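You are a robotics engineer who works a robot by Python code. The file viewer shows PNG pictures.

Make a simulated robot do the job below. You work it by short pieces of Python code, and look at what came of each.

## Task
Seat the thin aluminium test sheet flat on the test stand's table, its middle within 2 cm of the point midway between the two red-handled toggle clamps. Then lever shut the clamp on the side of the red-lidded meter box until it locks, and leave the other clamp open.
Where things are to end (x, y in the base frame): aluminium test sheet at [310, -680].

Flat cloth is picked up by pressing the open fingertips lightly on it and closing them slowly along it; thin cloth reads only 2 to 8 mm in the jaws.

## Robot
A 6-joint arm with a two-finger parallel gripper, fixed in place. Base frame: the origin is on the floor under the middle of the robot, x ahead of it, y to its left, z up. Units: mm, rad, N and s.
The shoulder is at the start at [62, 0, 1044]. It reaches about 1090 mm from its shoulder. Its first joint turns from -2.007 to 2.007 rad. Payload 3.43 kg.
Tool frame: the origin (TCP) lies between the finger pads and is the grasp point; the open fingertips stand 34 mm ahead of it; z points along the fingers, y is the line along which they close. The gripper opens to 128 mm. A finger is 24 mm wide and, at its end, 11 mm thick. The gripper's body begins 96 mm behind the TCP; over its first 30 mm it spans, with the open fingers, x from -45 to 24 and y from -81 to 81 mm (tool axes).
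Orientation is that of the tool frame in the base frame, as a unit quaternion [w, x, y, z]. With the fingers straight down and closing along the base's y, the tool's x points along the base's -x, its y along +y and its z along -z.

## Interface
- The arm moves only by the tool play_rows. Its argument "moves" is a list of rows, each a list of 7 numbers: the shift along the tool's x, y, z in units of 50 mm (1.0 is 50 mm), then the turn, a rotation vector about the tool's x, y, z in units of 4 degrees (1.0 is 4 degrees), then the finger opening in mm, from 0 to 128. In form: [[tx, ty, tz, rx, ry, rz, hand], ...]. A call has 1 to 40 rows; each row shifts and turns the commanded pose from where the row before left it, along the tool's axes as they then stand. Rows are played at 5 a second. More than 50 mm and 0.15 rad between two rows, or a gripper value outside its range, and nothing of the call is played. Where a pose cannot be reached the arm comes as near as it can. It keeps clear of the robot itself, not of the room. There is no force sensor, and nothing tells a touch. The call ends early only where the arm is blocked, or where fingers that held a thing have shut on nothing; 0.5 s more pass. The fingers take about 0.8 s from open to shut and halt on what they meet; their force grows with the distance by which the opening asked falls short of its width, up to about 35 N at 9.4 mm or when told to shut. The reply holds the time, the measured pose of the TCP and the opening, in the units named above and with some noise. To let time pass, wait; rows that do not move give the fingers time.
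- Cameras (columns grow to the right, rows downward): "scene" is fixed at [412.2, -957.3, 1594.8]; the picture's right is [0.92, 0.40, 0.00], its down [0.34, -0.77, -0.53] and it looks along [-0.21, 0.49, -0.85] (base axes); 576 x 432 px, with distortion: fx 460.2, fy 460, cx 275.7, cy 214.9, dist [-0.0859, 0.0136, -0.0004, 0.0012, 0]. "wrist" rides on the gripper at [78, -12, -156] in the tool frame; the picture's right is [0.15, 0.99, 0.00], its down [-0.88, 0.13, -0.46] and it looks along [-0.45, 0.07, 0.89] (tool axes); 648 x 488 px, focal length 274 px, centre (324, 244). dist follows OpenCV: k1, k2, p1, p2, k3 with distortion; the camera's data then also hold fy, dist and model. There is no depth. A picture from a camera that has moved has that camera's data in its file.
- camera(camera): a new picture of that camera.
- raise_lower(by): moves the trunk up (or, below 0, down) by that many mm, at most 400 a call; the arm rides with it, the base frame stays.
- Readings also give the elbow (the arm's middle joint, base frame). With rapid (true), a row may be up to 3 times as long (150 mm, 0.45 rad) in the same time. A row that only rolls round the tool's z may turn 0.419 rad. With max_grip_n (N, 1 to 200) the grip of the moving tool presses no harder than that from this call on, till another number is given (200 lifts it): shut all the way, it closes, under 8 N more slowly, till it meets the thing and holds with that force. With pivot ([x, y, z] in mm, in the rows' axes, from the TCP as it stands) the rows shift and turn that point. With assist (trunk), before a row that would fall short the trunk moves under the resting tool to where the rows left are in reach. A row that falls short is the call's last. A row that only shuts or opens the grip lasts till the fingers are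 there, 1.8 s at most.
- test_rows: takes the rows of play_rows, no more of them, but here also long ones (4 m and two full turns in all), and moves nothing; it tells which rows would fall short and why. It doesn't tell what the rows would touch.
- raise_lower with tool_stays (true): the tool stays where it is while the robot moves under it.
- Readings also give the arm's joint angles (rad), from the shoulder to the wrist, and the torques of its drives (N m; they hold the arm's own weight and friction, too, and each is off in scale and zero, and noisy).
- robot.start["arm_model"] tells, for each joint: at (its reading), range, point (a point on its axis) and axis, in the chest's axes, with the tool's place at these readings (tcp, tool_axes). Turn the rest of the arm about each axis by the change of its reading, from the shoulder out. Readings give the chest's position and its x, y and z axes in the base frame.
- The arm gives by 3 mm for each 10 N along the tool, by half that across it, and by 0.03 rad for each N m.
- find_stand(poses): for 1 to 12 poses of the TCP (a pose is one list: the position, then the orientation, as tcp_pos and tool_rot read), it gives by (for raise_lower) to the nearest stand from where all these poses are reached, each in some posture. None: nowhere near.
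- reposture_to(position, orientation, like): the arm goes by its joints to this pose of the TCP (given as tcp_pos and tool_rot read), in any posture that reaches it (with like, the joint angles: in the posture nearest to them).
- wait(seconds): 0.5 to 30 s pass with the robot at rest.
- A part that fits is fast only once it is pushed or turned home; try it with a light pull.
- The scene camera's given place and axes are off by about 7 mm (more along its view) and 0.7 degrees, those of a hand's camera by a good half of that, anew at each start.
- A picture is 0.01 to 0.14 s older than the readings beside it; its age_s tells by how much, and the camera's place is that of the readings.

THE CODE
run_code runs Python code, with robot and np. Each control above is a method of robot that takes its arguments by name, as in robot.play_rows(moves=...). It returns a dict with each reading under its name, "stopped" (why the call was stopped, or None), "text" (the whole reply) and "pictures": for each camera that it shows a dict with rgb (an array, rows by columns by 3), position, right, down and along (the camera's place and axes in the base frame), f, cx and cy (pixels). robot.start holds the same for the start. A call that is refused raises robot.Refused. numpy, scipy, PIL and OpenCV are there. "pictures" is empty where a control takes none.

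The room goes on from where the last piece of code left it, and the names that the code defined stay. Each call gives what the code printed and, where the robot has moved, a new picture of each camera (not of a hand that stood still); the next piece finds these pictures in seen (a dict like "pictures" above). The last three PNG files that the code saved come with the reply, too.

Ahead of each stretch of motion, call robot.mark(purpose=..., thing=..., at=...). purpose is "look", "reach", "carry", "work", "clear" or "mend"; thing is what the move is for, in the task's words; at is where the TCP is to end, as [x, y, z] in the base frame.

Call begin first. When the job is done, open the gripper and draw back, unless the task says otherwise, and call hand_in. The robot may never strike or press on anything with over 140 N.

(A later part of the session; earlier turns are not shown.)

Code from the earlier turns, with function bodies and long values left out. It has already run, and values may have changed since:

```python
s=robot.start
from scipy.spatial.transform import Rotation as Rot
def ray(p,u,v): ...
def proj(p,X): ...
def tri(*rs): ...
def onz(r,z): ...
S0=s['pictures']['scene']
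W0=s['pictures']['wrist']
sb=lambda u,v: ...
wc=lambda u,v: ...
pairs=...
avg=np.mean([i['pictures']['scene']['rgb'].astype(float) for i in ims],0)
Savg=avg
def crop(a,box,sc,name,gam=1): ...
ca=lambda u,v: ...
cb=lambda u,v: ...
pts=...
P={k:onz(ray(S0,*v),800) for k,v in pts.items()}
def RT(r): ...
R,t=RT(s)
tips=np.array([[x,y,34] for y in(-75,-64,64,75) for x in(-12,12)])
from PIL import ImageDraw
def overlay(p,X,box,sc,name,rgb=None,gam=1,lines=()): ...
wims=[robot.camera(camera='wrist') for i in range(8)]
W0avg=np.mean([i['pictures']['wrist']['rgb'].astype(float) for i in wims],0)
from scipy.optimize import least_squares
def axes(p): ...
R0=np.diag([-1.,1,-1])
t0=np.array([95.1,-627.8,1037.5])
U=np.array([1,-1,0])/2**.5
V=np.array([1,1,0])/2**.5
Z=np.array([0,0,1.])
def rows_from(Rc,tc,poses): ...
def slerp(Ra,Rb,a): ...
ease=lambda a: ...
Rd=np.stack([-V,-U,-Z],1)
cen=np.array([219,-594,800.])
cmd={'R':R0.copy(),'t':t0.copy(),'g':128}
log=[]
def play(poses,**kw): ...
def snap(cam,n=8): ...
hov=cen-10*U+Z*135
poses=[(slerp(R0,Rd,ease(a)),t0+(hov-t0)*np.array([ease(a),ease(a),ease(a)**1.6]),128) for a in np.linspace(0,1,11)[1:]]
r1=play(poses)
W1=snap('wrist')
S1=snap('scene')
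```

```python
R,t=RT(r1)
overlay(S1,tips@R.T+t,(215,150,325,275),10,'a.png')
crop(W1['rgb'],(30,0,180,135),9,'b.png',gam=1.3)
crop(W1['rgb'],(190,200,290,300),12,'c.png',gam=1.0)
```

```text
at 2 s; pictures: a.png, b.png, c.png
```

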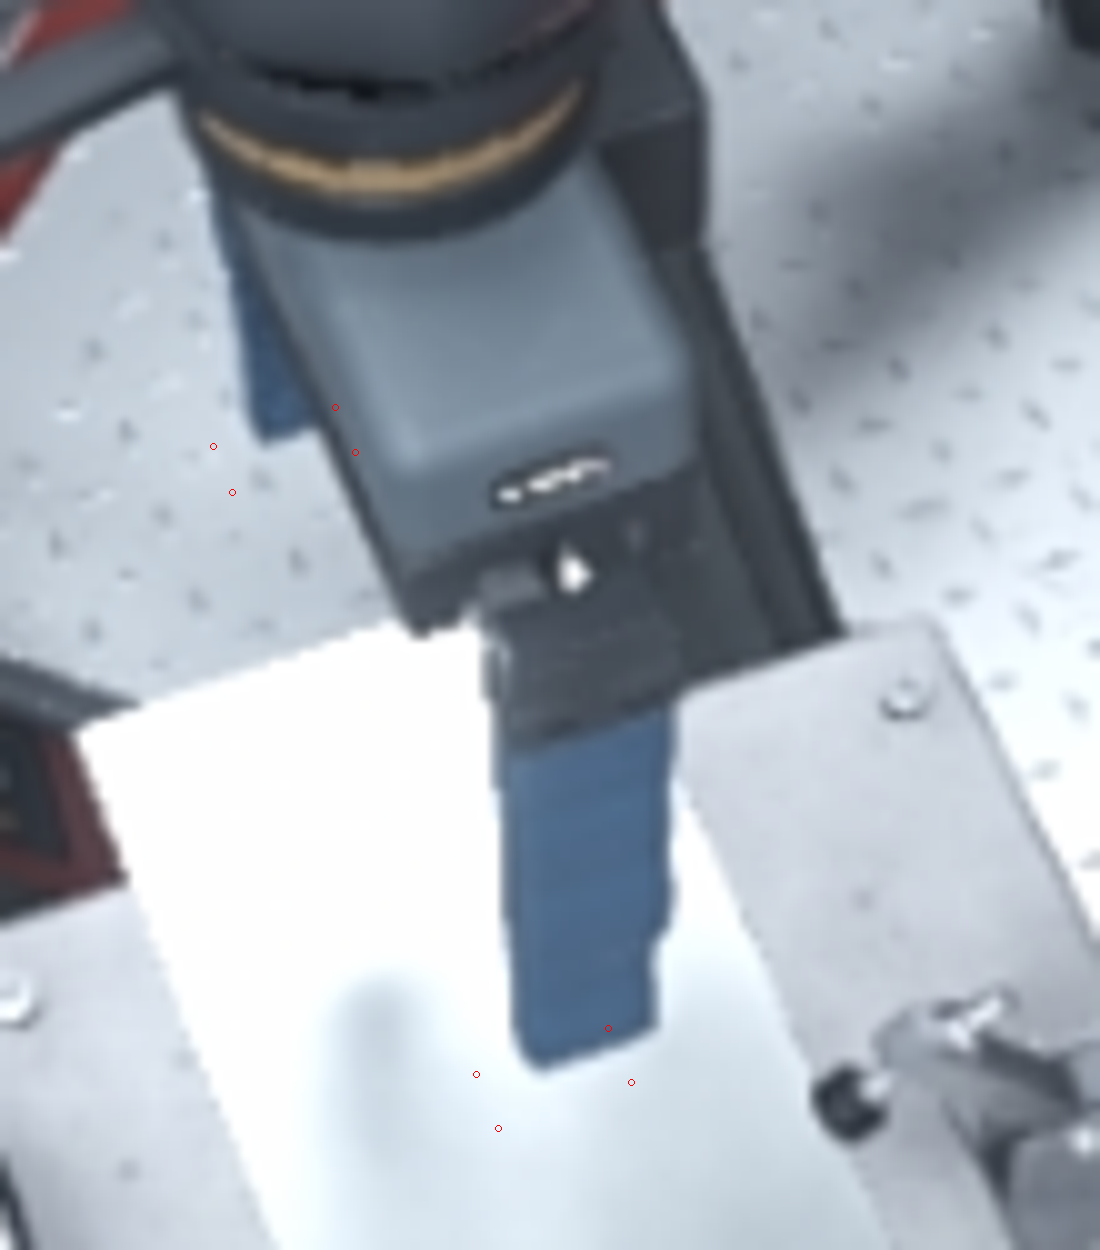

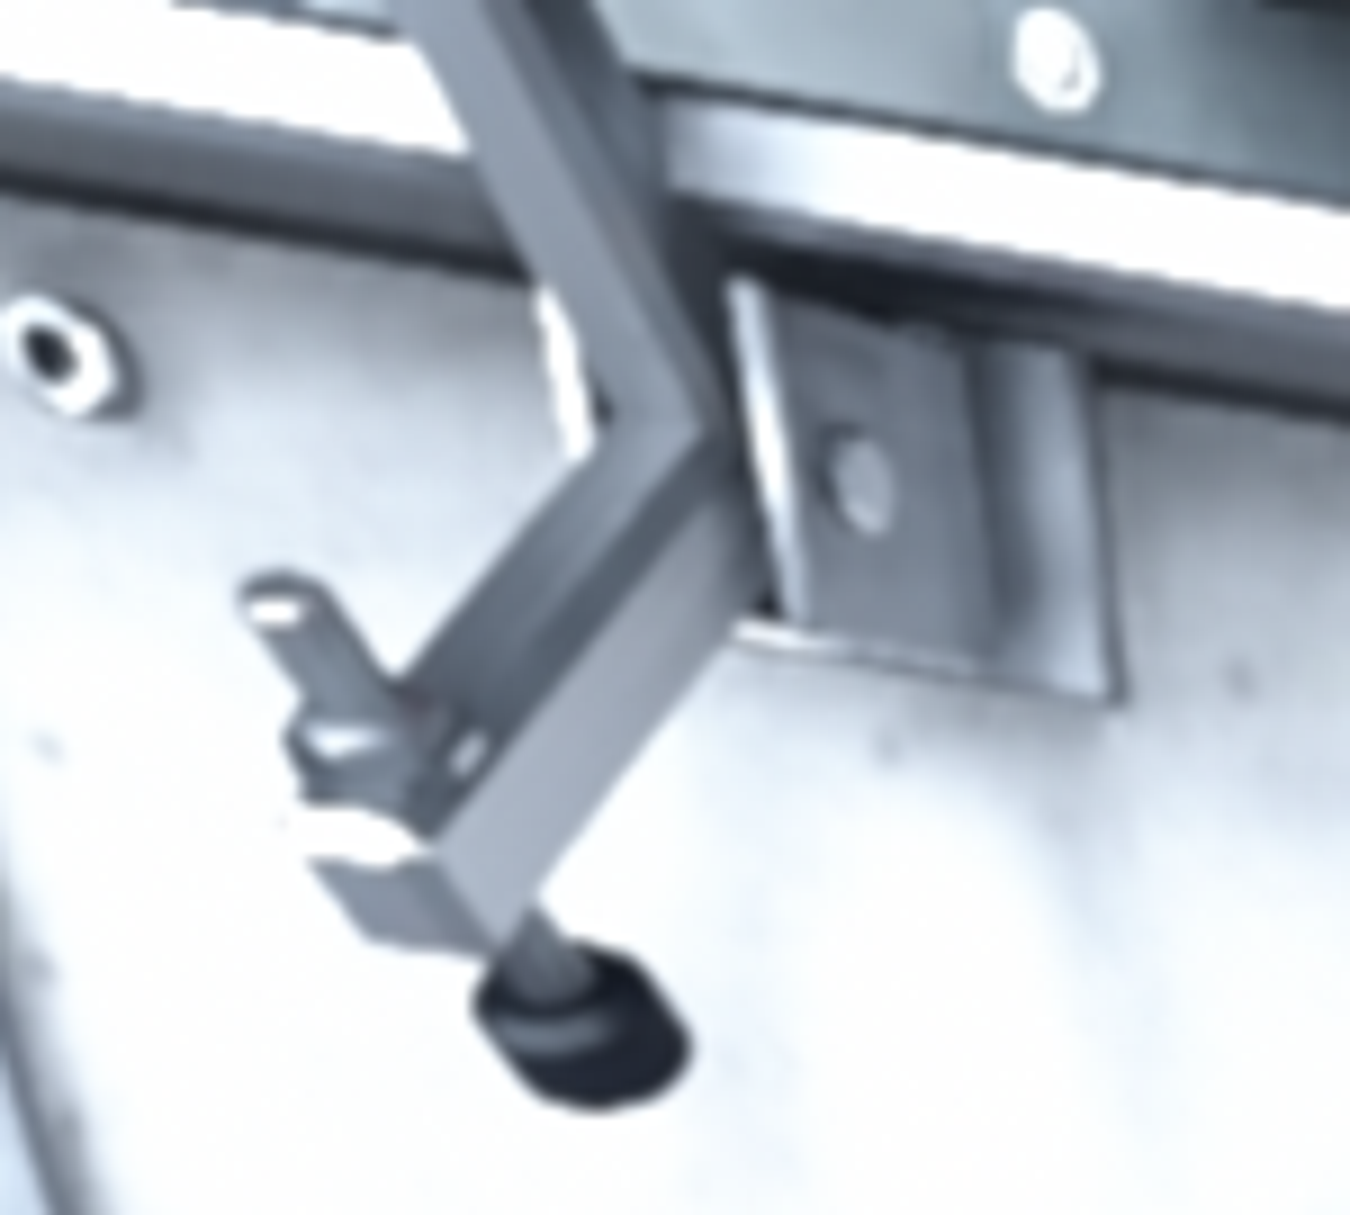

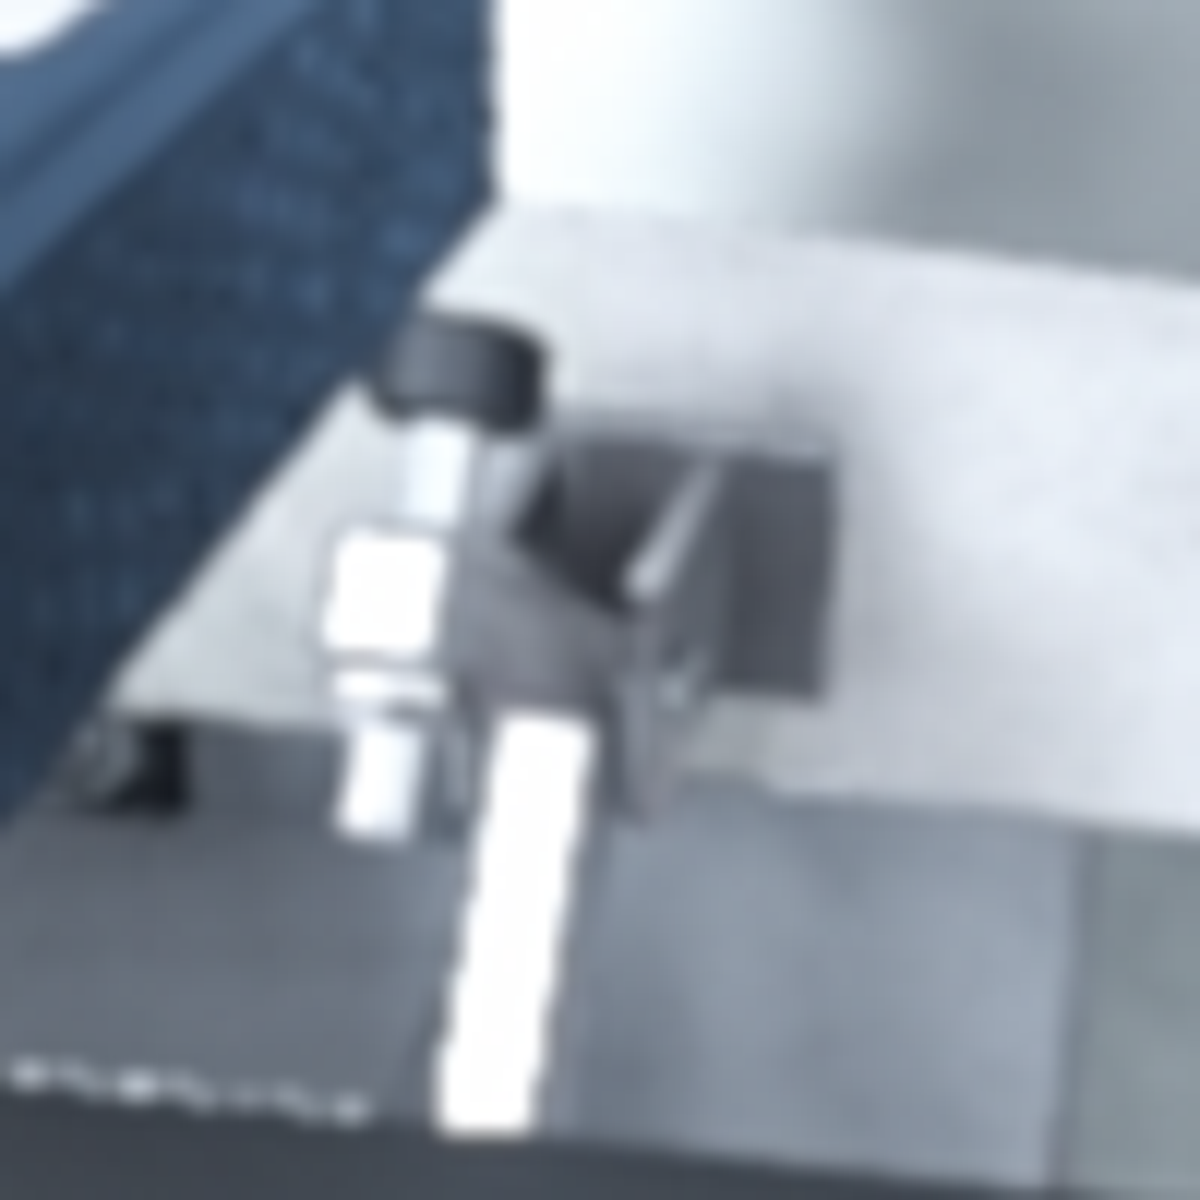

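```python
mk=lambda x0,y0,sc:(lambda u,v:(x0+(u+.5)/sc-.5,y0+(v+.5)/sc-.5))
w1=mk(0,0,3);w1b=mk(30,0,9);w1c=mk(190,200,12);s1a=mk(215,150,10);s0a=mk(110,80,9)
S0=dict(S0);S0['rgb']=Savg;W0=dict(W0);W0['rgb']=W0avg
from scipy import ndimage as ndi
def spot(p,uv,r=2):
    g=p['rgb'].mean(2);d=ndi.gaussian_filter(g,2.5)-ndi.gaussian_filter(g,.9)
    us=np.arange(-r,r+.01,.05);uu,vv=np.meshgrid(uv[0]+us,uv[1]+us)
    m=ndi.map_coordinates(d,[vv,uu],order=3);i=np.unravel_index(m.argmax(),m.shape);return (uu[i],vv[i])
views={'S':S0,'W0':W0,'W1':W1}
toolposes={'W0':(RT(s)[0],np.array([95.2,-628,1037.4])),'W1':(RT(r1)[0],np.array([211.5,-587.4,934.5]))}
obs={ 'A':{'S':sb(255,200),'W0':wc(995,265),'W1':w1(1222,411)},
 'B':{'S':sb(553,97),'W0':wc(1178,537),'W1':w1(1144,703)},
 'C':{'S':sb(765,540),'W0':wc(745,812)},
 'D':{'S':sb(440,667),'W0':wc(533,598),'W1':w1(672,324)},
 's1':{'S':sb(217,360),'W0':wc(782,295),'W1':w1(1077,280)},
 's2':{'S':sb(752,179),'W0':wc(1118,728),'W1':w1(985,797)},
 's3':{'S':sb(1132,940),'W1':w1(273,711)},
 's4':{'S':sb(523,1188),'W0':wc(143,767),'W1':w1(108,117)},
 'p1':{'S':spot(S0,sb(287,461)),'W0':spot(W0,wc(691,399)),'W1':spot(W1,w1(938,294))},
 'p2':{'S':spot(S0,sb(728,298)),'W0':spot(W0,wc(980,733)),'W1':spot(W1,w1(897,730))},
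 'p3':{'S':spot(S0,sb(682,760)),'W1':spot(W1,w1(511,487))},
 'p4':{'W0':spot(W0,wc(775,412)),'W1':spot(W1,w1(989,363))},
 'p5':{'S':spot(S0,cb(890,340)),'W1':spot(W1,w1b(888,748))},
 'pad2':{'S':cb(1225,322),'W1':w1b(582,1025)},
 'pad1':{'S':ca(212,635),'W1':w1c(458,372)},
}
# finger observations: (view, tool point, uv, toolpose key)
fobs=[('W0',[12,-64,34],wc(356,283),'W0'),('W0',[-12,-64,34],wc(358,436),'W0'),('W0',[12,64,34],wc(1243,404),'W0'),('W0',[-12,64,34],wc(1202,545),'W0'),
('S',[12,64,34],s0a(752,650),'W0'),('S',[-12,64,34],s0a(866,688),'W0'),('S',[-12,-64,34],s0a(503,1228),'W0'),('S',[12,-75,34],s0a(353,1230),'W0'),('S',[-12,-75,34],s0a(474,1278),'W0'),
('S',[12,64,34],s1a(260,446),'W1'),('S',[12,-75,34],s1a(530,1078),'W1'),('S',[-12,-75,34],s1a(662,1032),'W1')]
def corr(p,x,wrist):
    q=dict(p);A=axes(p);x=x[6:12] if wrist else x[:6]
    q['position']=p['position']+A@x[:3];A2=A@Rot.from_rotvec(np.radians(x[3:6])).as_matrix()
    q['right'],q['down'],q['along']=A2.T;return q
def BA(flat=('p1','p2','p3','p4','p5'),verbose=True):
    names=list(obs);wk=[k for k in views if k!='S']
    X0=np.concatenate([tri(*[ray(views[v],*uv) for v,uv in obs[n].items()])[0] for n in names])
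    n0=12+6*len(wk)
    def cams(x):
        C={'S':corr(views['S'],x,False)}
        for i,k in enumerate(wk): C[k]=corr(corr(views[k],x,True),x[12+6*i:18+6*i],False)
        return C
    def f(x):
        C=cams(x);Pn=dict(zip(names,x[n0:].reshape(-1,3)))
        r=[x[:12]/np.array([5,5,8,.5,.5,.5,3,3,4,.3,.3,.3]),x[12:n0]/np.tile([.4,.4,.4,.08,.08,.08],len(wk))]
        for n in names:
            for v,uv in obs[n].items(): r.append((proj(C[v],Pn[n])[0]-uv)/(.25 if n in flat else .4))
        for v,tp,uv,k in fobs:
            R,t=toolposes[k];c=C[v] if v=='S' else corr(views[v],x,True)
            r.append((proj(c,R@np.array(tp)+t)[0]-uv)/.7)
        z=np.array([Pn[n][2] for n in flat]);r.append((z-z.mean())/.1)
        z=np.array([Pn[n][2] for n in 'ABCD']);r.append((z-z.mean())/.2)
        return np.concatenate(r)
    sol=least_squares(f,np.r_[np.zeros(n0),X0]);sd=np.sqrt(np.diag(np.linalg.inv(sol.jac.T@sol.jac)))
    Pn=dict(zip(names,sol.x[n0:].reshape(-1,3)));C=cams(sol.x)
    if verbose:
        print('cost',sol.cost,len(sol.fun)-len(sol.x),sol.x[:n0])
        for n,e in zip(names,sd[n0:].reshape(-1,3)): print(n,Pn[n],e,{v:np.round(proj(C[v],Pn[n])[0]-uv,1).tolist() for v,uv in obs[n].items()})
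    return sol.x,Pn,C
xc,Pn,C=BA()
O=np.array([310,-680,0.]);uvz=lambda X:np.array([(X-O)@U,(X-O)@V,X[2]])
for n in Pn: print(n,uvz(Pn[n]))
```

```text
cost 1506.6620084794365 64 [11.14 25.57 -9.43  1.47 -1.04 -0.08 -1.22  0.01  2.37 -1.68  0.76  1.09
 -0.06 -0.23  0.64  0.17  0.11  0.07  0.43 -0.1  -0.83 -0.25 -0.    0.12]
A [ 118.79 -566.98  809.19] [0.6  0.73 1.3 ] {'S': [1.3, -0.1], 'W0': [0.1, -0.2], 'W1': [0.1, -0.5]}
B [ 194.54 -491.96  809.34] [0.67 0.98 1.31] {'S': [1.1, 1.6], 'W0': [1.0, -1.3], 'W1': [-0.2, -0.1]}
C [ 321.18 -615.7   809.18] [0.96 0.89 1.31] {'S': [-0.0, 0.2], 'W0': [0.2, -0.0]}
D [ 241.99 -691.35  808.92] [0.69 0.62 1.3 ] {'S': [-1.8, -2.6], 'W0': [0.7, -1.1], 'W1': [-2.1, 0.6]}
s1 [ 135.49 -625.93  808.53] [0.57 0.61 1.64] {'S': [1.1, -0.4], 'W0': [-0.0, -0.2], 'W1': [0.0, -0.4]}
s2 [ 267.13 -496.48  813.58] [0.86 1.1  1.73] {'S': [-0.2, 0.4], 'W0': [-0.2, -0.3], 'W1': [0.1, 0.5]}
s3 [ 464.37 -691.06  802.43] [1.4  1.01 1.72] {'S': [-1.4, 1.3], 'W1': [0.2, 1.3]}
s4 [ 331.15 -823.84  797.37] [1.07 0.96 1.56] {'S': [-1.8, 0.3], 'W0': [1.0, -2.0], 'W1': [-1.1, 1.3]}
p1 [ 170.53 -648.57  814.21] [0.52 0.53 1.17] {'S': [-0.3, -2.9], 'W0': [-0.2, 1.4], 'W1': [-0.5, -0.8]}
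p2 [ 275.41 -542.51  814.31] [0.69 0.79 1.17] {'S': [-1.2, -0.5], 'W0': [-0.4, 0.2], 'W1': [-0.3, 0.7]}
p3 [ 318.38 -689.4   813.99] [0.81 0.68 1.17] {'S': [-3.2, -4.0], 'W1': [-2.6, 1.2]}
p4 [ 169.97 -623.74  814.37] [0.51 0.55 1.17] {'W0': [-0.4, 0.1], 'W1': [0.2, 0.1]}
p5 [ 284.21 -750.68  815.03] [0.77 0.71 1.17] {'S': [6.7, 6.1], 'W1': [4.0, -2.5]}
pad2 [ 310.13 -740.94  852.83] [0.86 0.74 1.25] {'S': [-1.7, 0.8], 'W1': [-0.1, 0.8]}
pad1 [ 300.53 -610.01  858.6 ] [0.83 0.69 1.4 ] {'S': [-0.9, 1.0], 'W1': [0.2, 0.7]}
A [-215.12  -55.29  809.19]
B [-214.61   51.33  809.34]
C [-37.56  53.37 809.18]
D [-40.07 -56.12 808.92]
s1 [-161.64  -85.16  808.53]
s2 [-160.09   99.45  813.58]
s3 [116.98 101.33 802.43]
s4 [116.67 -86.75 797.37]
p1 [-120.84  -76.4   814.21]
p2 [-121.68   72.76  814.31]
p3 [ 12.57  -0.72 813.99]
p4 [-138.8   -59.23  814.37]
p5 [ 31.74 -68.22 815.03]
pad2 [ 43.19 -43.   852.83]
pad1 [-56.18  42.79 858.6 ]
at 2 s; pictures: none, as the robot has not moved
```

```python
obs['p5']={'S':spot(S0,cb(890,340)),'W1':spot(W1,w1b(1240,678))}
xc,Pn,C=BA()
for n in Pn: print(n,uvz(Pn[n]))
```

```text
cost 27.101614780895986 64 [-0.99  0.26 -2.31 -0.5  -0.28  0.27  1.24  4.8   2.75 -0.33  0.18  0.18
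  0.06 -0.04 -0.15 -0.01  0.01 -0.01 -0.03 -0.08 -0.02  0.02  0.01  0.02]
A [ 117.56 -569.97  802.52] [0.61 0.73 1.37] {'S': [-0.1, -0.3], 'W0': [0.0, 0.4], 'W1': [0.0, -0.2]}
B [ 193.54 -494.25  802.59] [0.67 0.98 1.38] {'S': [-0.1, 0.5], 'W0': [0.5, -0.2], 'W1': [-0.3, -0.0]}
C [ 320.72 -617.64  802.57] [0.97 0.89 1.38] {'S': [0.0, 0.2], 'W0': [0.2, -0.1]}
D [ 244.1  -695.52  802.53] [0.72 0.64 1.37] {'S': [-0.6, -0.4], 'W0': [0.4, -0.7], 'W1': [-0.7, 0.3]}
s1 [ 134.92 -629.66  802.51] [0.58 0.61 1.73] {'S': [0.1, 0.3], 'W0': [-0.1, 0.2], 'W1': [0.2, -0.0]}
s2 [ 268.03 -496.1   801.97] [0.88 1.12 1.86] {'S': [0.1, -0.0], 'W0': [-0.1, 0.1], 'W1': [0.1, -0.0]}
s3 [ 464.62 -693.06  803.56] [1.41 1.   1.75] {'S': [-0.1, 0.1], 'W1': [0.0, 0.1]}
s4 [ 331.67 -826.2   803.72] [1.07 0.97 1.58] {'S': [0.0, 0.0], 'W0': [-0.3, 0.5], 'W1': [0.3, -0.1]}
p1 [ 171.16 -652.17  801.34] [0.54 0.55 1.26] {'S': [0.1, -0.1], 'W0': [0.2, 0.3], 'W1': [0.0, -0.2]}
p2 [ 277.65 -542.08  801.35] [0.72 0.81 1.27] {'S': [-0.0, 0.1], 'W0': [-0.0, 0.2], 'W1': [0.1, -0.1]}
p3 [ 324.25 -693.31  801.36] [0.86 0.71 1.27] {'S': [0.1, 0.0], 'W1': [0.0, -0.1]}
p4 [ 170.74 -626.82  801.37] [0.54 0.57 1.27] {'W0': [-0.3, -0.6], 'W1': [-0.1, 0.4]}
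p5 [ 264.94 -744.    801.35] [0.75 0.7  1.26] {'S': [0.3, -0.1], 'W1': [0.0, -0.1]}
pad2 [ 310.41 -741.74  857.74] [0.86 0.74 1.26] {'S': [0.1, -0.1], 'W1': [0.0, -0.1]}
pad1 [ 300.54 -611.39  857.8 ] [0.83 0.68 1.45] {'S': [-0.2, 0.2], 'W1': [0.0, 0.2]}
A [-213.88  -58.27  802.52]
B [-213.69   48.99  802.59]
C [-36.52  51.68 802.57]
D [-35.62 -57.57 802.53]
s1 [-159.4   -88.21  802.51]
s2 [-159.71  100.36  801.97]
s3 [118.56 100.09 803.56]
s4 [118.71 -88.06 803.72]
p1 [-117.85  -78.5   801.34]
p2 [-120.4    74.65  801.35]
p3 [ 19.49   0.67 801.36]
p4 [-136.08  -60.86  801.37]
p5 [ 13.39 -77.12 801.35]
pad2 [ 43.94 -43.36 857.74]
pad1 [-55.2   41.83 857.8 ]
at 2 s; pictures: none, as the robot has not moved
```

```python
def T(**kw):
    X,e=tri(*[ray(C[k],*v) for k,v in kw.items()]);return uvz(X),e
def onu(r,u):
    o,d=r;return o+d*(u-(o-O)@U)/(d@U)
print('needle',T(S=sb(925,953),W1=w1(286,575)))
print('tube',T(S=sb(945,1150),W1=w1(40,500)))
print('frame corner',T(S=sb(1143,1035),W1=w1(190,680)))
print('lid corner',uvz(onz(ray(C['S'],*sb(1108,510)),800)))
for k,uv,u in [('pin',ca(538,686),-55+11),('grip base',ca(785,440),-55),('grip end',ca(1160,190),-55),('pad',ca(212,635),-55),('spin top',ca(425,490),-55)]:
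    print(k,uvz(onu(ray(C['S'],*uv),u)))
for k,uv,u in [('pin',cb(915,620),44+11),('grip base',cb(590,585),44),('grip end',cb(125,645),44),('pad',cb(1225,322),44),('spin top',cb(985,360),44)]:
    print(k,uvz(onu(ray(C['S'],*uv),u)))
print('pin2 W1',uvz(onu(ray(C['W1'],*w1b(862,485)),44-11)),'pin1 W1',uvz(onu(ray(C['W1'],*w1c(680,675)),-55-11)))
print('pin2',T(W1=w1b(862,485),W0=wc(291,678)),'pin1',T(W1=w1c(680,675),W0=wc(878,845)))
print('spin top',T(S=cb(985,360),W1=w1b(280,600)),T(S=ca(425,490),W1=w1c(372,835)))
```

```text
needle (array([ 99.91,  42.69, 804.79]), [0.2, 0.2])
tube (array([155.38,  20.55, 824.26]), [0.5, 0.5])
frame corner (array([144.62,  90.05, 805.37]), [0.4, 0.4])
lid corner [ -7.34 156.92 800.  ]
pin [-44.    84.95 832.44]
grip base [-55.   123.13 855.39]
grip end [-55.   171.69 889.32]
pad [-55.    42.13 858.79]
spin top [-55.    70.26 878.78]
pin [ 55.   -88.2  825.36]
grip base [  44.   -123.39  849.23]
grip end [  44.   -173.67  889.35]
pad [ 44.   -43.62 857.77]
spin top [ 44.   -72.93 876.89]
pin2 W1 [ 33.   -87.38 825.51] pin1 W1 [-66.    83.92 829.68]
pin2 (array([ 34.21, -87.64, 824.5 ]), [0.6, 0.6]) pin1 (array([-51.83, 116.49, 771.26]), [3.1, 3.1])
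spin top (array([ 44.24, -72.54, 877.6 ]), [0.4, 0.4]) (array([-54.82,  70.28, 879.5 ]), [0.2, 0.2])
at 2 s; pictures: none, as the robot has not moved
```

```python
B=lambda u,v,z:O+u*U+v*V+z*Z
def line(t1,n,g=None,R1=None,e=ease):
    ta,Ra,ga=cmd['t'].copy(),cmd['R'].copy(),cmd['g']
    g=ga if g is None else g;R1=Ra if R1 is None else R1
    return [(slerp(Ra,R1,e(a)),ta+(t1-ta)*e(a),ga+(g-ga)*min(1,a*2)) for a in np.linspace(0,1,n+1)[1:]]
robot.mark(purpose='reach',thing='aluminium test sheet',at=B(-115,-3.5,835).tolist())
r2=play(line(B(-115,-3.5,841),9,g=70))
W2=snap('wrist');S2=snap('scene')
crop(W2['rgb'],(0,0,540,350),3,'a.png',gam=1.6)
R,t=RT(r2)
tipsg=lambda g:np.array([[x,y,34] for y in(-g/2-11,-g/2,g/2,g/2+11) for x in(-12,12)])
overlay(C['S'],tipsg(r2['gripper_width'])@R.T+t,(215,190,325,315),10,'b.png',S2['rgb'])
print(W2['position'])
```

```text
time: 4.5
tcp_pos: [227.1, -601.9, 839.7]
tool_rot: [0.002, -0.383, 0.924, 0.003]
gripper_width: 69.9
joint angles: [1.307, 0.661, 0.0, 1.663, 0.003, 0.82, -2.094]
joint torques: [-1.37, -21.38, 2.07, -8.78, -0.25, -0.3, 0.14]
elbow: [137.3, -281.2, 1351.3]
joints allow a turn about the tool's z of: [5.061, -0.873]
trunk travel left (down, up): [-559.0, 231.0]
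chest position: [63.1, -0.6, 1043.0]
chest axes: [[1.0, 0.0, 0.0], [0.0, 1.0, 0.0002], [0.0, -0.0002, 1.0]]
cmd [ 226.21 -601.16  841.  ] err [ 0.89 -0.74 -1.3 ] rot err deg [ 0.41 -0.08  0.03]
[ 179.6 -666.3  997.2]
at 5 s; pictures: scene, wrist, a.png, b.png
```

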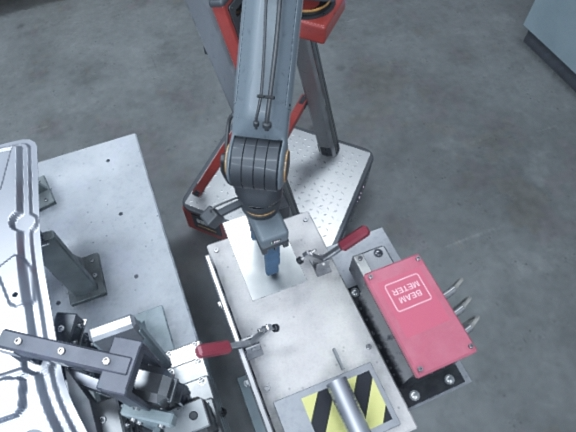

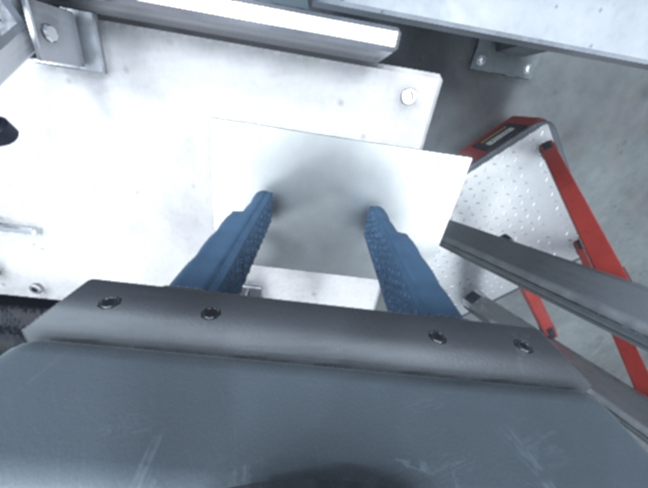

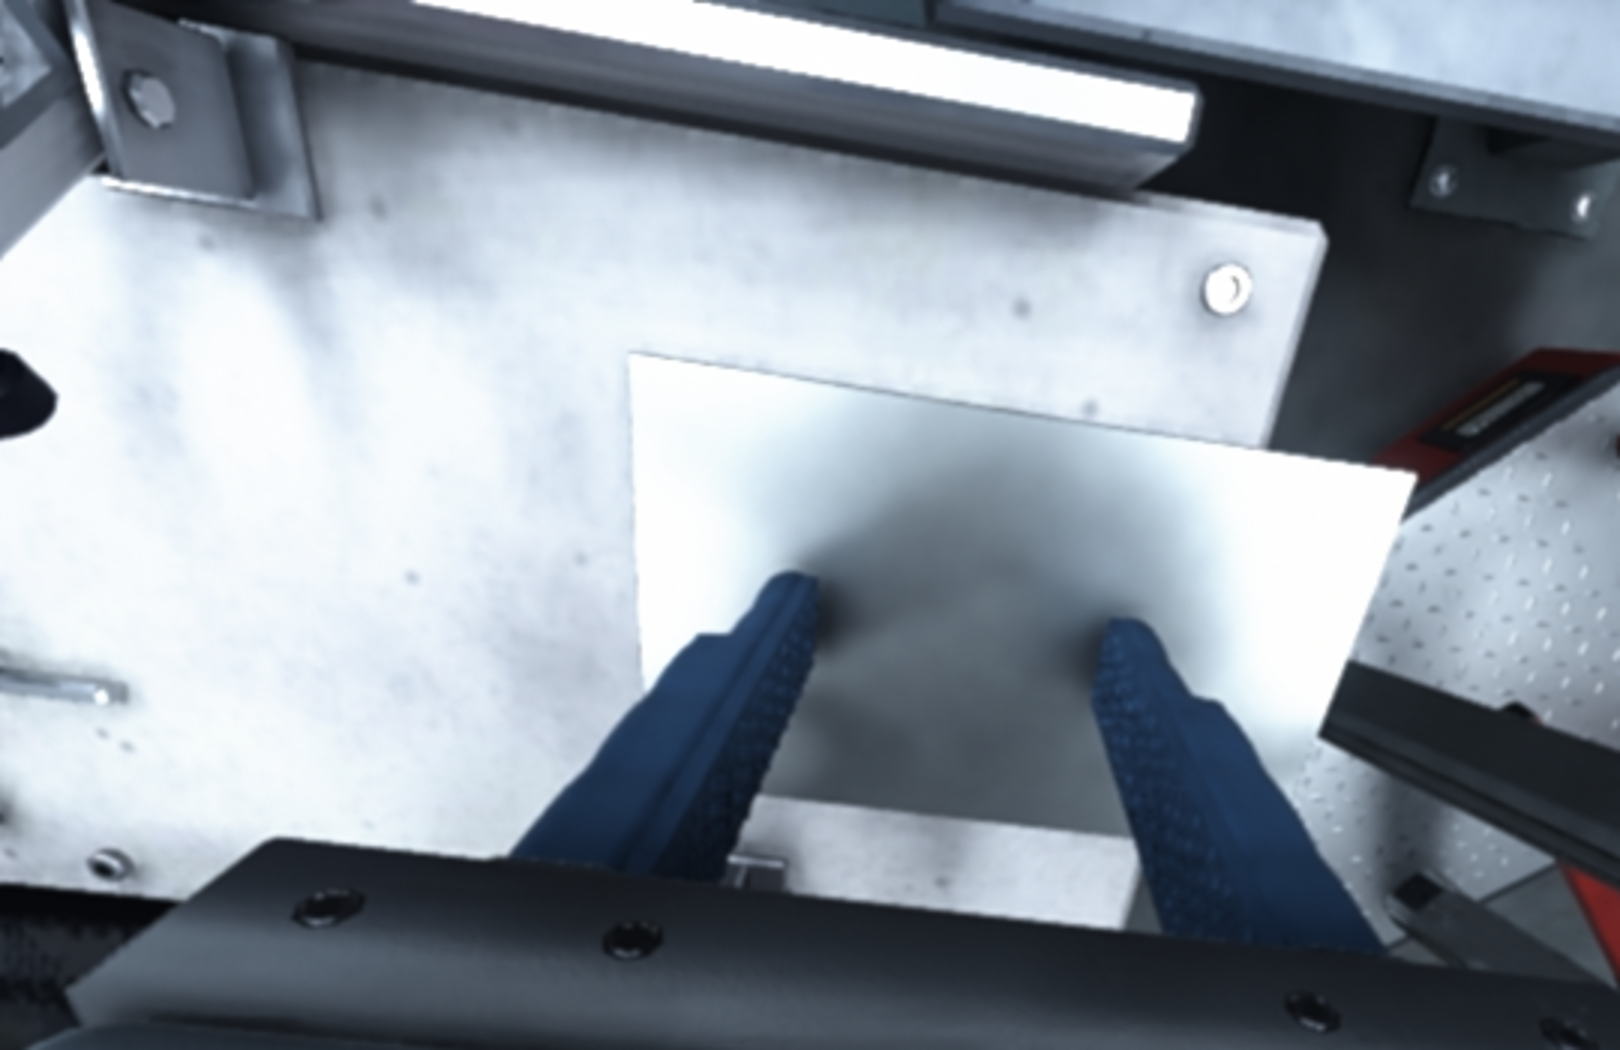

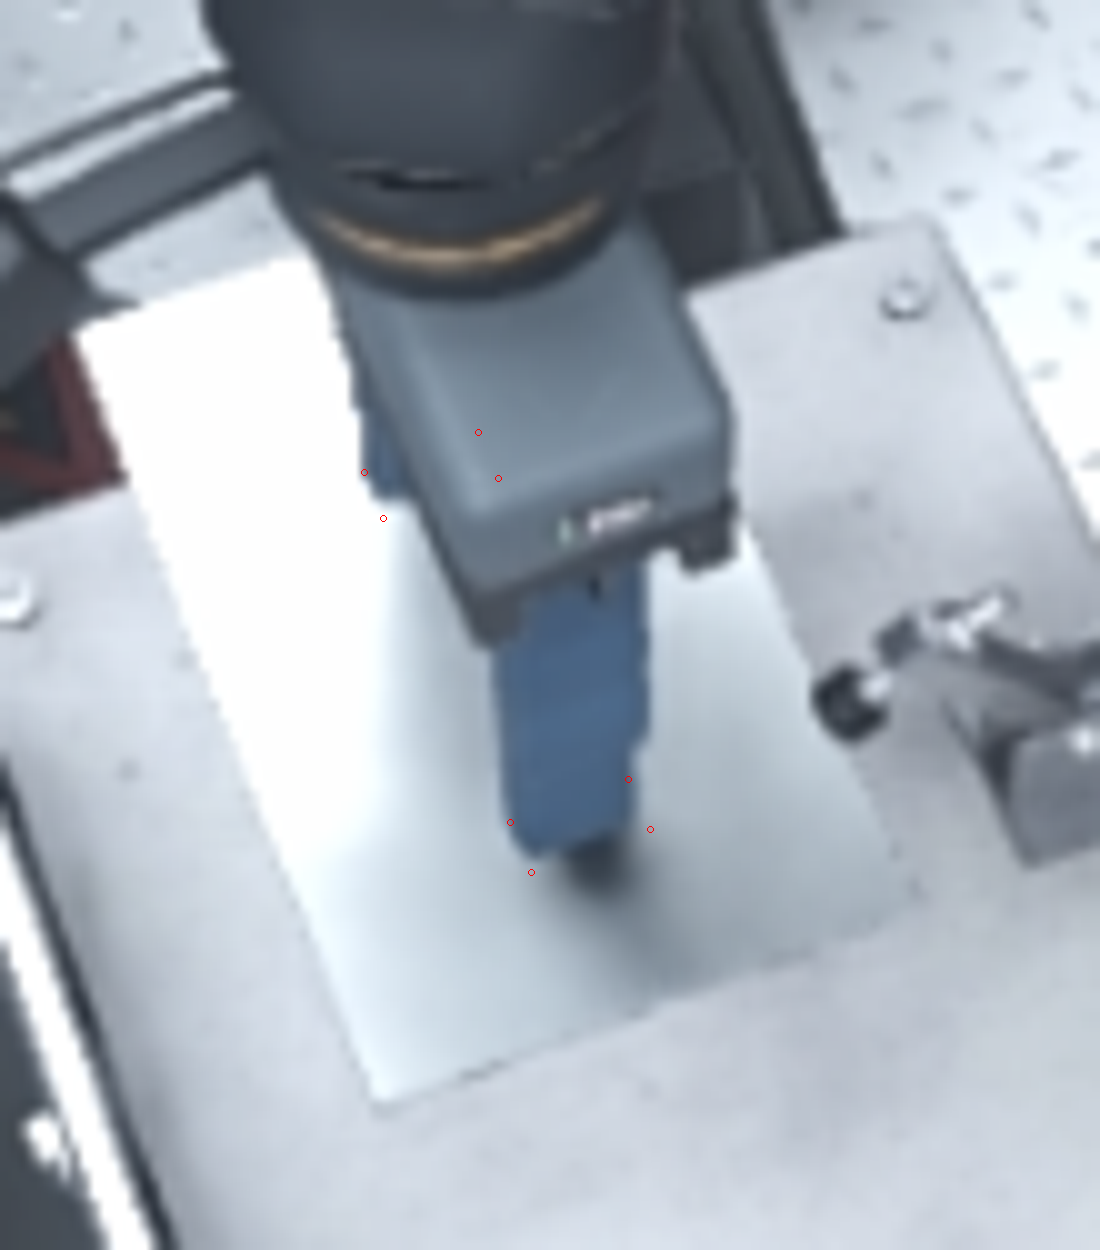

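```python
views['W2']=W2;toolposes['W2']=(RT(r2)[0],np.array([226.8,-601.7,840.3]))
for n,uv in {'A':(1418,473),'D':(629,352),'s1':(1228,289),'s3':(108,863)}.items(): obs[n]['W2']=w1(*uv)
for n,uv in {'p1':(1021,307),'p2':(942,881),'p3':(411,577),'p4':(1090,408),'p5':(377,207)}.items(): obs[n]['W2']=spot(W2,w1(*uv))
obs['p6']={'W1':spot(W1,w1b(888,748)),'W2':spot(W2,w1(207,242))}
obs['pin2']={'W1':w1b(862,485),'W0':wc(291,678),'W2':w1(153,100)}
xc,Pn,C=BA(flat=('p1','p2','p3','p4','p5','p6'))
for n in Pn: print(n,uvz(Pn[n]))
```

```text
cost 37.31226313147365 87 [-1.48 -1.58 -6.   -0.65 -0.18  0.22  1.96  4.66  2.38 -0.38  0.04  0.13
  0.07  0.02 -0.08 -0.03  0.03 -0.01 -0.48 -0.01  0.18 -0.01 -0.02 -0.02
  0.74 -0.16 -0.36  0.05  0.05  0.03]
A [ 118.15 -570.05  801.6 ] [0.49 0.6  1.09] {'S': [-0.2, -0.3], 'W0': [-0.0, 0.4], 'W1': [0.0, -0.2], 'W2': [0.0, 0.1]}
B [ 194.4  -494.    801.67] [0.6  0.77 1.1 ] {'S': [-0.2, 0.5], 'W0': [0.6, -0.2], 'W1': [-0.3, 0.0]}
C [ 322.2  -617.76  801.66] [0.85 0.79 1.1 ] {'S': [0.0, 0.2], 'W0': [0.2, -0.1]}
D [ 245.17 -696.18  801.63] [0.59 0.5  1.1 ] {'S': [-0.6, -0.3], 'W0': [0.3, -0.7], 'W1': [-0.8, 0.2], 'W2': [0.1, 0.2]}
s1 [ 135.54 -629.77  801.79] [0.47 0.49 1.4 ] {'S': [0.2, 0.1], 'W0': [-0.0, 0.2], 'W1': [0.3, 0.0], 'W2': [-0.1, -0.1]}
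s2 [ 269.26 -495.71  800.93] [0.8  0.98 1.71] {'S': [0.1, 0.0], 'W0': [-0.1, 0.1], 'W1': [0.1, -0.1]}
s3 [ 466.94 -693.64  802.92] [1.22 0.84 1.38] {'S': [-0.1, 0.2], 'W1': [0.2, -0.0], 'W2': [-0.1, 0.1]}
s4 [ 333.18 -827.35  803.25] [0.97 0.83 1.35] {'S': [0.0, 0.0], 'W0': [-0.4, 0.5], 'W1': [0.3, -0.1]}
p1 [ 172.1  -652.47  800.52] [0.43 0.43 1.01] {'S': [0.1, -0.1], 'W0': [0.1, 0.4], 'W1': [-0.1, -0.1], 'W2': [0.2, -0.1]}
p2 [ 279.   -541.96  800.54] [0.59 0.64 1.01] {'S': [-0.0, 0.1], 'W0': [-0.0, 0.4], 'W1': [0.0, -0.0], 'W2': [0.1, -0.1]}
p3 [ 325.87 -693.84  800.56] [0.71 0.56 1.01] {'S': [0.2, 0.1], 'W1': [0.0, -0.0], 'W2': [0.0, -0.0]}
p4 [ 171.4  -627.13  800.56] [0.42 0.45 1.01] {'W0': [-0.4, -0.7], 'W1': [-0.1, 0.2], 'W2': [-0.0, 0.2]}
p5 [ 266.2  -744.74  800.54] [0.63 0.56 1.01] {'S': [0.3, -0.1], 'W1': [-0.0, -0.1], 'W2': [0.0, -0.0]}
pad2 [ 311.64 -742.42  857.38] [0.78 0.66 1.13] {'S': [0.1, -0.1], 'W1': [0.0, -0.1]}
pad1 [ 301.76 -611.42  857.21] [0.76 0.61 1.35] {'S': [-0.2, 0.2], 'W1': [0.0, 0.2]}
p6 [ 299.72 -762.06  800.54] [0.73 0.65 1.01] {'W1': [0.1, 0.2], 'W2': [-0.1, -0.1]}
pin2 [ 272.86 -766.39  824.34] [1.   0.99 1.76] {'W1': [-0.2, -0.3], 'W0': [0.5, -0.3], 'W2': [-0.0, 0.1]}
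A [-213.41  -57.91  801.6 ]
B [-213.26   49.78  801.67]
C [-35.38  52.63 801.66]
D [-34.4  -57.28 801.63]
s1 [-158.88  -87.85  801.79]
s2 [-159.11  101.51  800.93]
s3 [120.62 101.33 802.92]
s4 [120.58 -87.8  803.25]
p1 [-116.98  -78.04  800.52]
p2 [-119.52   75.69  800.54]
p3 [ 21.     1.44 800.56]
p4 [-135.39  -60.62  800.56]
p5 [ 14.81 -76.75 800.54]
pad2 [ 45.29 -42.98 857.38]
pad1 [-54.32  42.67 857.21]
p6 [ 50.76 -65.29 800.54]
pin2 [ 34.83 -87.35 824.34]
at 5 s; pictures: none, as the robot has not moved
```

```python
r3=play(line(B(-115,-3.5,834),4))
def jac(r):
    m=s['arm_model'];q=np.array(r['joint angles']);pts=[np.array(p,float) for p in m['point']];ax=[np.array(a,float) for a in m['axis']];tcp=np.array(m['tcp'],float)
    for i in range(7):
        if np.linalg.norm(ax[i])<.5: continue
        Q=Rot.from_rotvec(ax[i]*(q[i]-m['at'][i])).as_matrix()
        for j in range(i+1,7): pts[j]=pts[i]+Q@(pts[j]-pts[i]);ax[j]=Q@ax[j]
        tcp=pts[i]+Q@(tcp-pts[i])
    return np.array([np.cross(ax[i],tcp-pts[i])/1000 for i in range(7)])
print(jac(r3).T, np.array(r3['joint torques'])-r2['joint torques']);print(snap('wrist',1)['position'])
```

```text
time: 5.7
tcp_pos: [226.1, -602.3, 835.4]
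tool_rot: [0.001, -0.383, 0.924, 0.0]
gripper_width: 69.9
joint angles: [1.306, 0.668, 0.0, 1.667, 0.002, 0.808, -2.094]
joint torques: [-1.29, -18.72, 2.07, -7.98, -0.47, -0.77, 0.13]
elbow: [143.0, -281.6, 1346.2]
joints allow a turn about the tool's z of: [5.061, -0.873]
trunk travel left (down, up): [-559.0, 231.0]
chest position: [63.0, -0.4, 1043.1]
chest axes: [[1.0, 0.0001, 0.0], [-0.0001, 1.0, -0.0001], [0.0, 0.0001, 1.0]]
cmd [ 226.21 -601.16  834.  ] err [-0.11 -1.14  1.4 ] rot err deg [ 0.04 -0.11  0.03]
[[-0.6  -0.05  0.   -0.13  0.18 -0.07  0.  ]
 [-0.16  0.2   0.    0.49  0.05  0.24  0.  ]
 [ 0.   -0.62 -0.   -0.33  0.    0.    0.  ]] [ 0.08  2.66  0.    0.8  -0.22 -0.47 -0.01]
[ 179.2 -665.8  991.9]
at 6 s; pictures: scene, wrist
```

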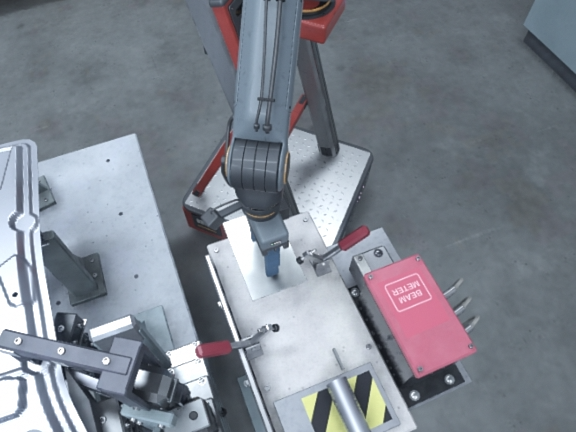

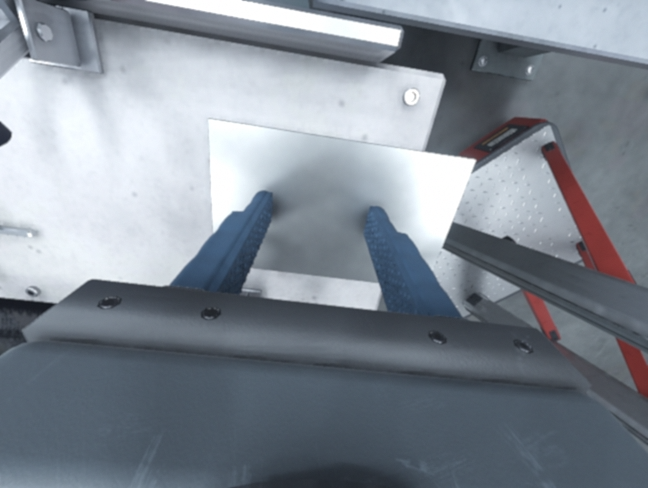

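```python
robot.mark(purpose='carry',thing='aluminium test sheet',at=B(7,-0.5,835).tolist())
r4=play(line(B(-72,-2.4,833.3),7))
def cw(p): return corr(p,xc,True)
W=snap('wrist')
sheet=np.array([Pn[k] for k in 'ABCDA'])
overlay(cw(W),[],(0,0,540,350),3,'a.png',gam=1.6,lines=[sheet+43*U+1.1*V])
```

```text
time: 7.4
tcp_pos: [256.7, -630.4, 835.4]
tool_rot: [0.001, -0.383, 0.924, 0.0]
gripper_width: 69.8
joint angles: [1.272, 0.738, 0.0, 1.534, 0.002, 0.871, -2.059]
joint torques: [-2.37, -19.13, 1.94, -7.36, 0.21, -0.84, 0.13]
elbow: [149.8, -303.7, 1325.9]
joints allow a turn about the tool's z of: [5.061, -0.873]
trunk travel left (down, up): [-559.0, 231.0]
chest position: [63.0, -0.3, 1043.1]
chest axes: [[1.0, 0.0, 0.0001], [0.0, 1.0, -0.0001], [-0.0001, 0.0001, 1.0]]
cmd [ 257.39 -630.79  833.3 ] err [-0.69  0.39  2.1 ] rot err deg [ 0.04 -0.11  0.03]
at 7 s; pictures: scene, wrist, a.png
```

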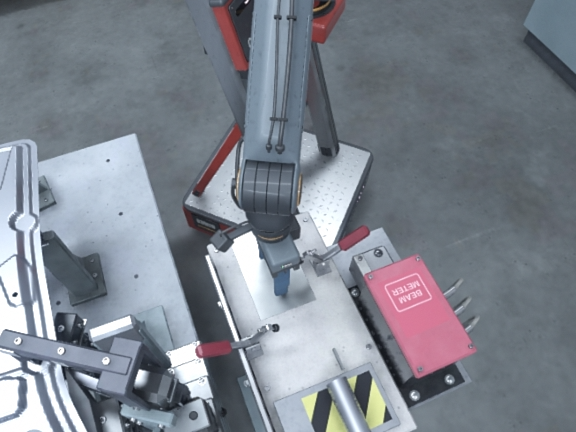

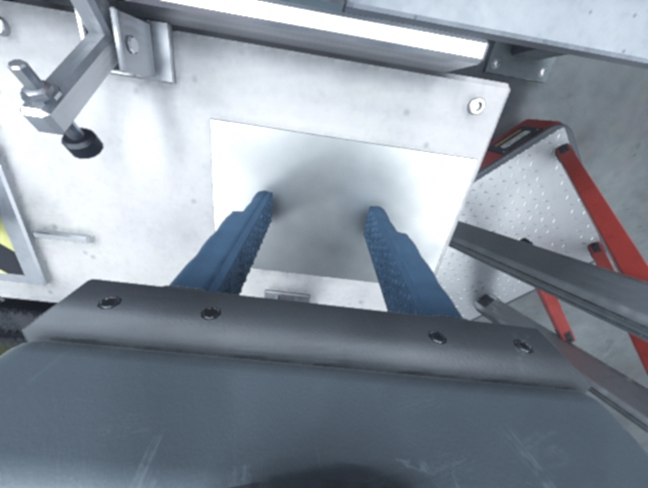

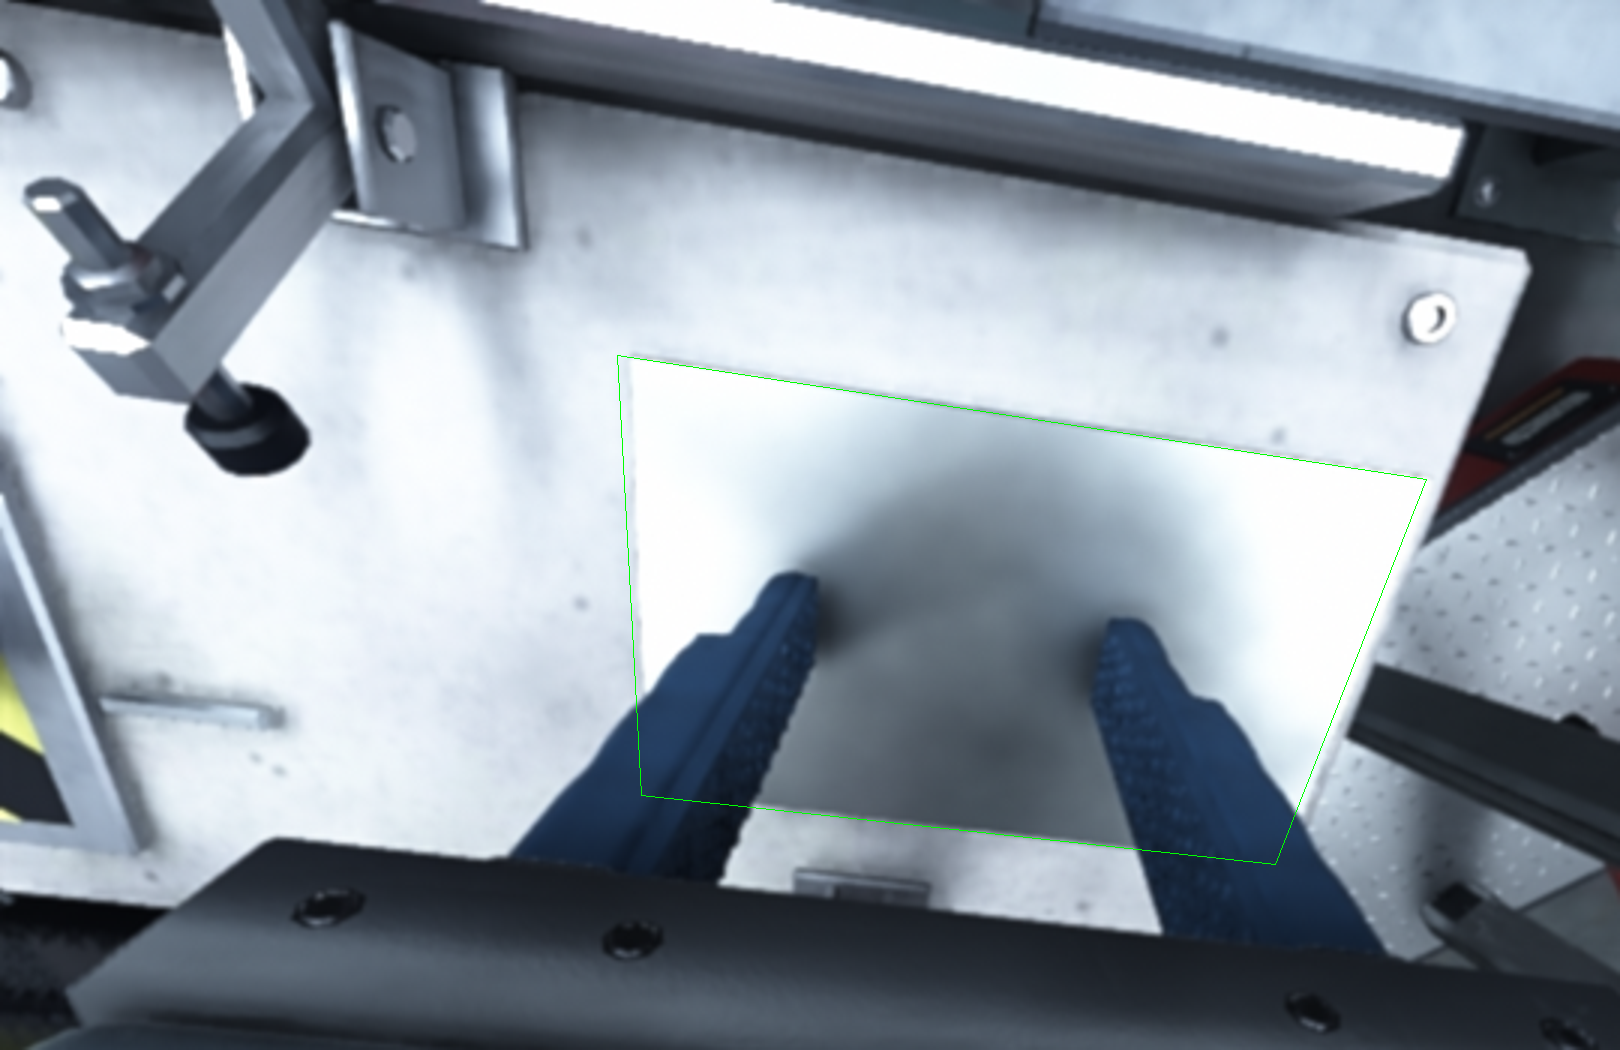

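```python
W3=W
r5=play(line(B(8.5,-0.5,833.3),11))
W4=snap('wrist')
overlay(cw(W4),[],(0,0,540,350),3,'a.png',gam=1.6,lines=[sheet+121*U+3*V])
```

```text
time: 9.9
tcp_pos: [314.2, -687.0, 836.0]
tool_rot: [0.0, -0.383, 0.924, 0.0]
gripper_width: 69.7
joint angles: [1.218, 0.895, 0.0, 1.232, 0.0, 1.014, -2.004]
joint torques: [-3.0, -21.2, 2.15, -7.95, 0.32, -0.28, 0.14]
elbow: [184.2, -327.6, 1272.1]
joints allow a turn about the tool's z of: [4.887, -0.873]
trunk travel left (down, up): [-559.0, 231.0]
chest position: [62.9, -0.4, 1043.1]
chest axes: [[1.0, -0.0001, 0.0002], [0.0001, 1.0, -0.0001], [-0.0002, 0.0001, 1.0]]
cmd [ 315.66 -686.36  833.3 ] err [-1.46 -0.64  2.7 ] rot err deg [0.   0.   0.03]
at 10 s; pictures: scene, wrist, a.png
```

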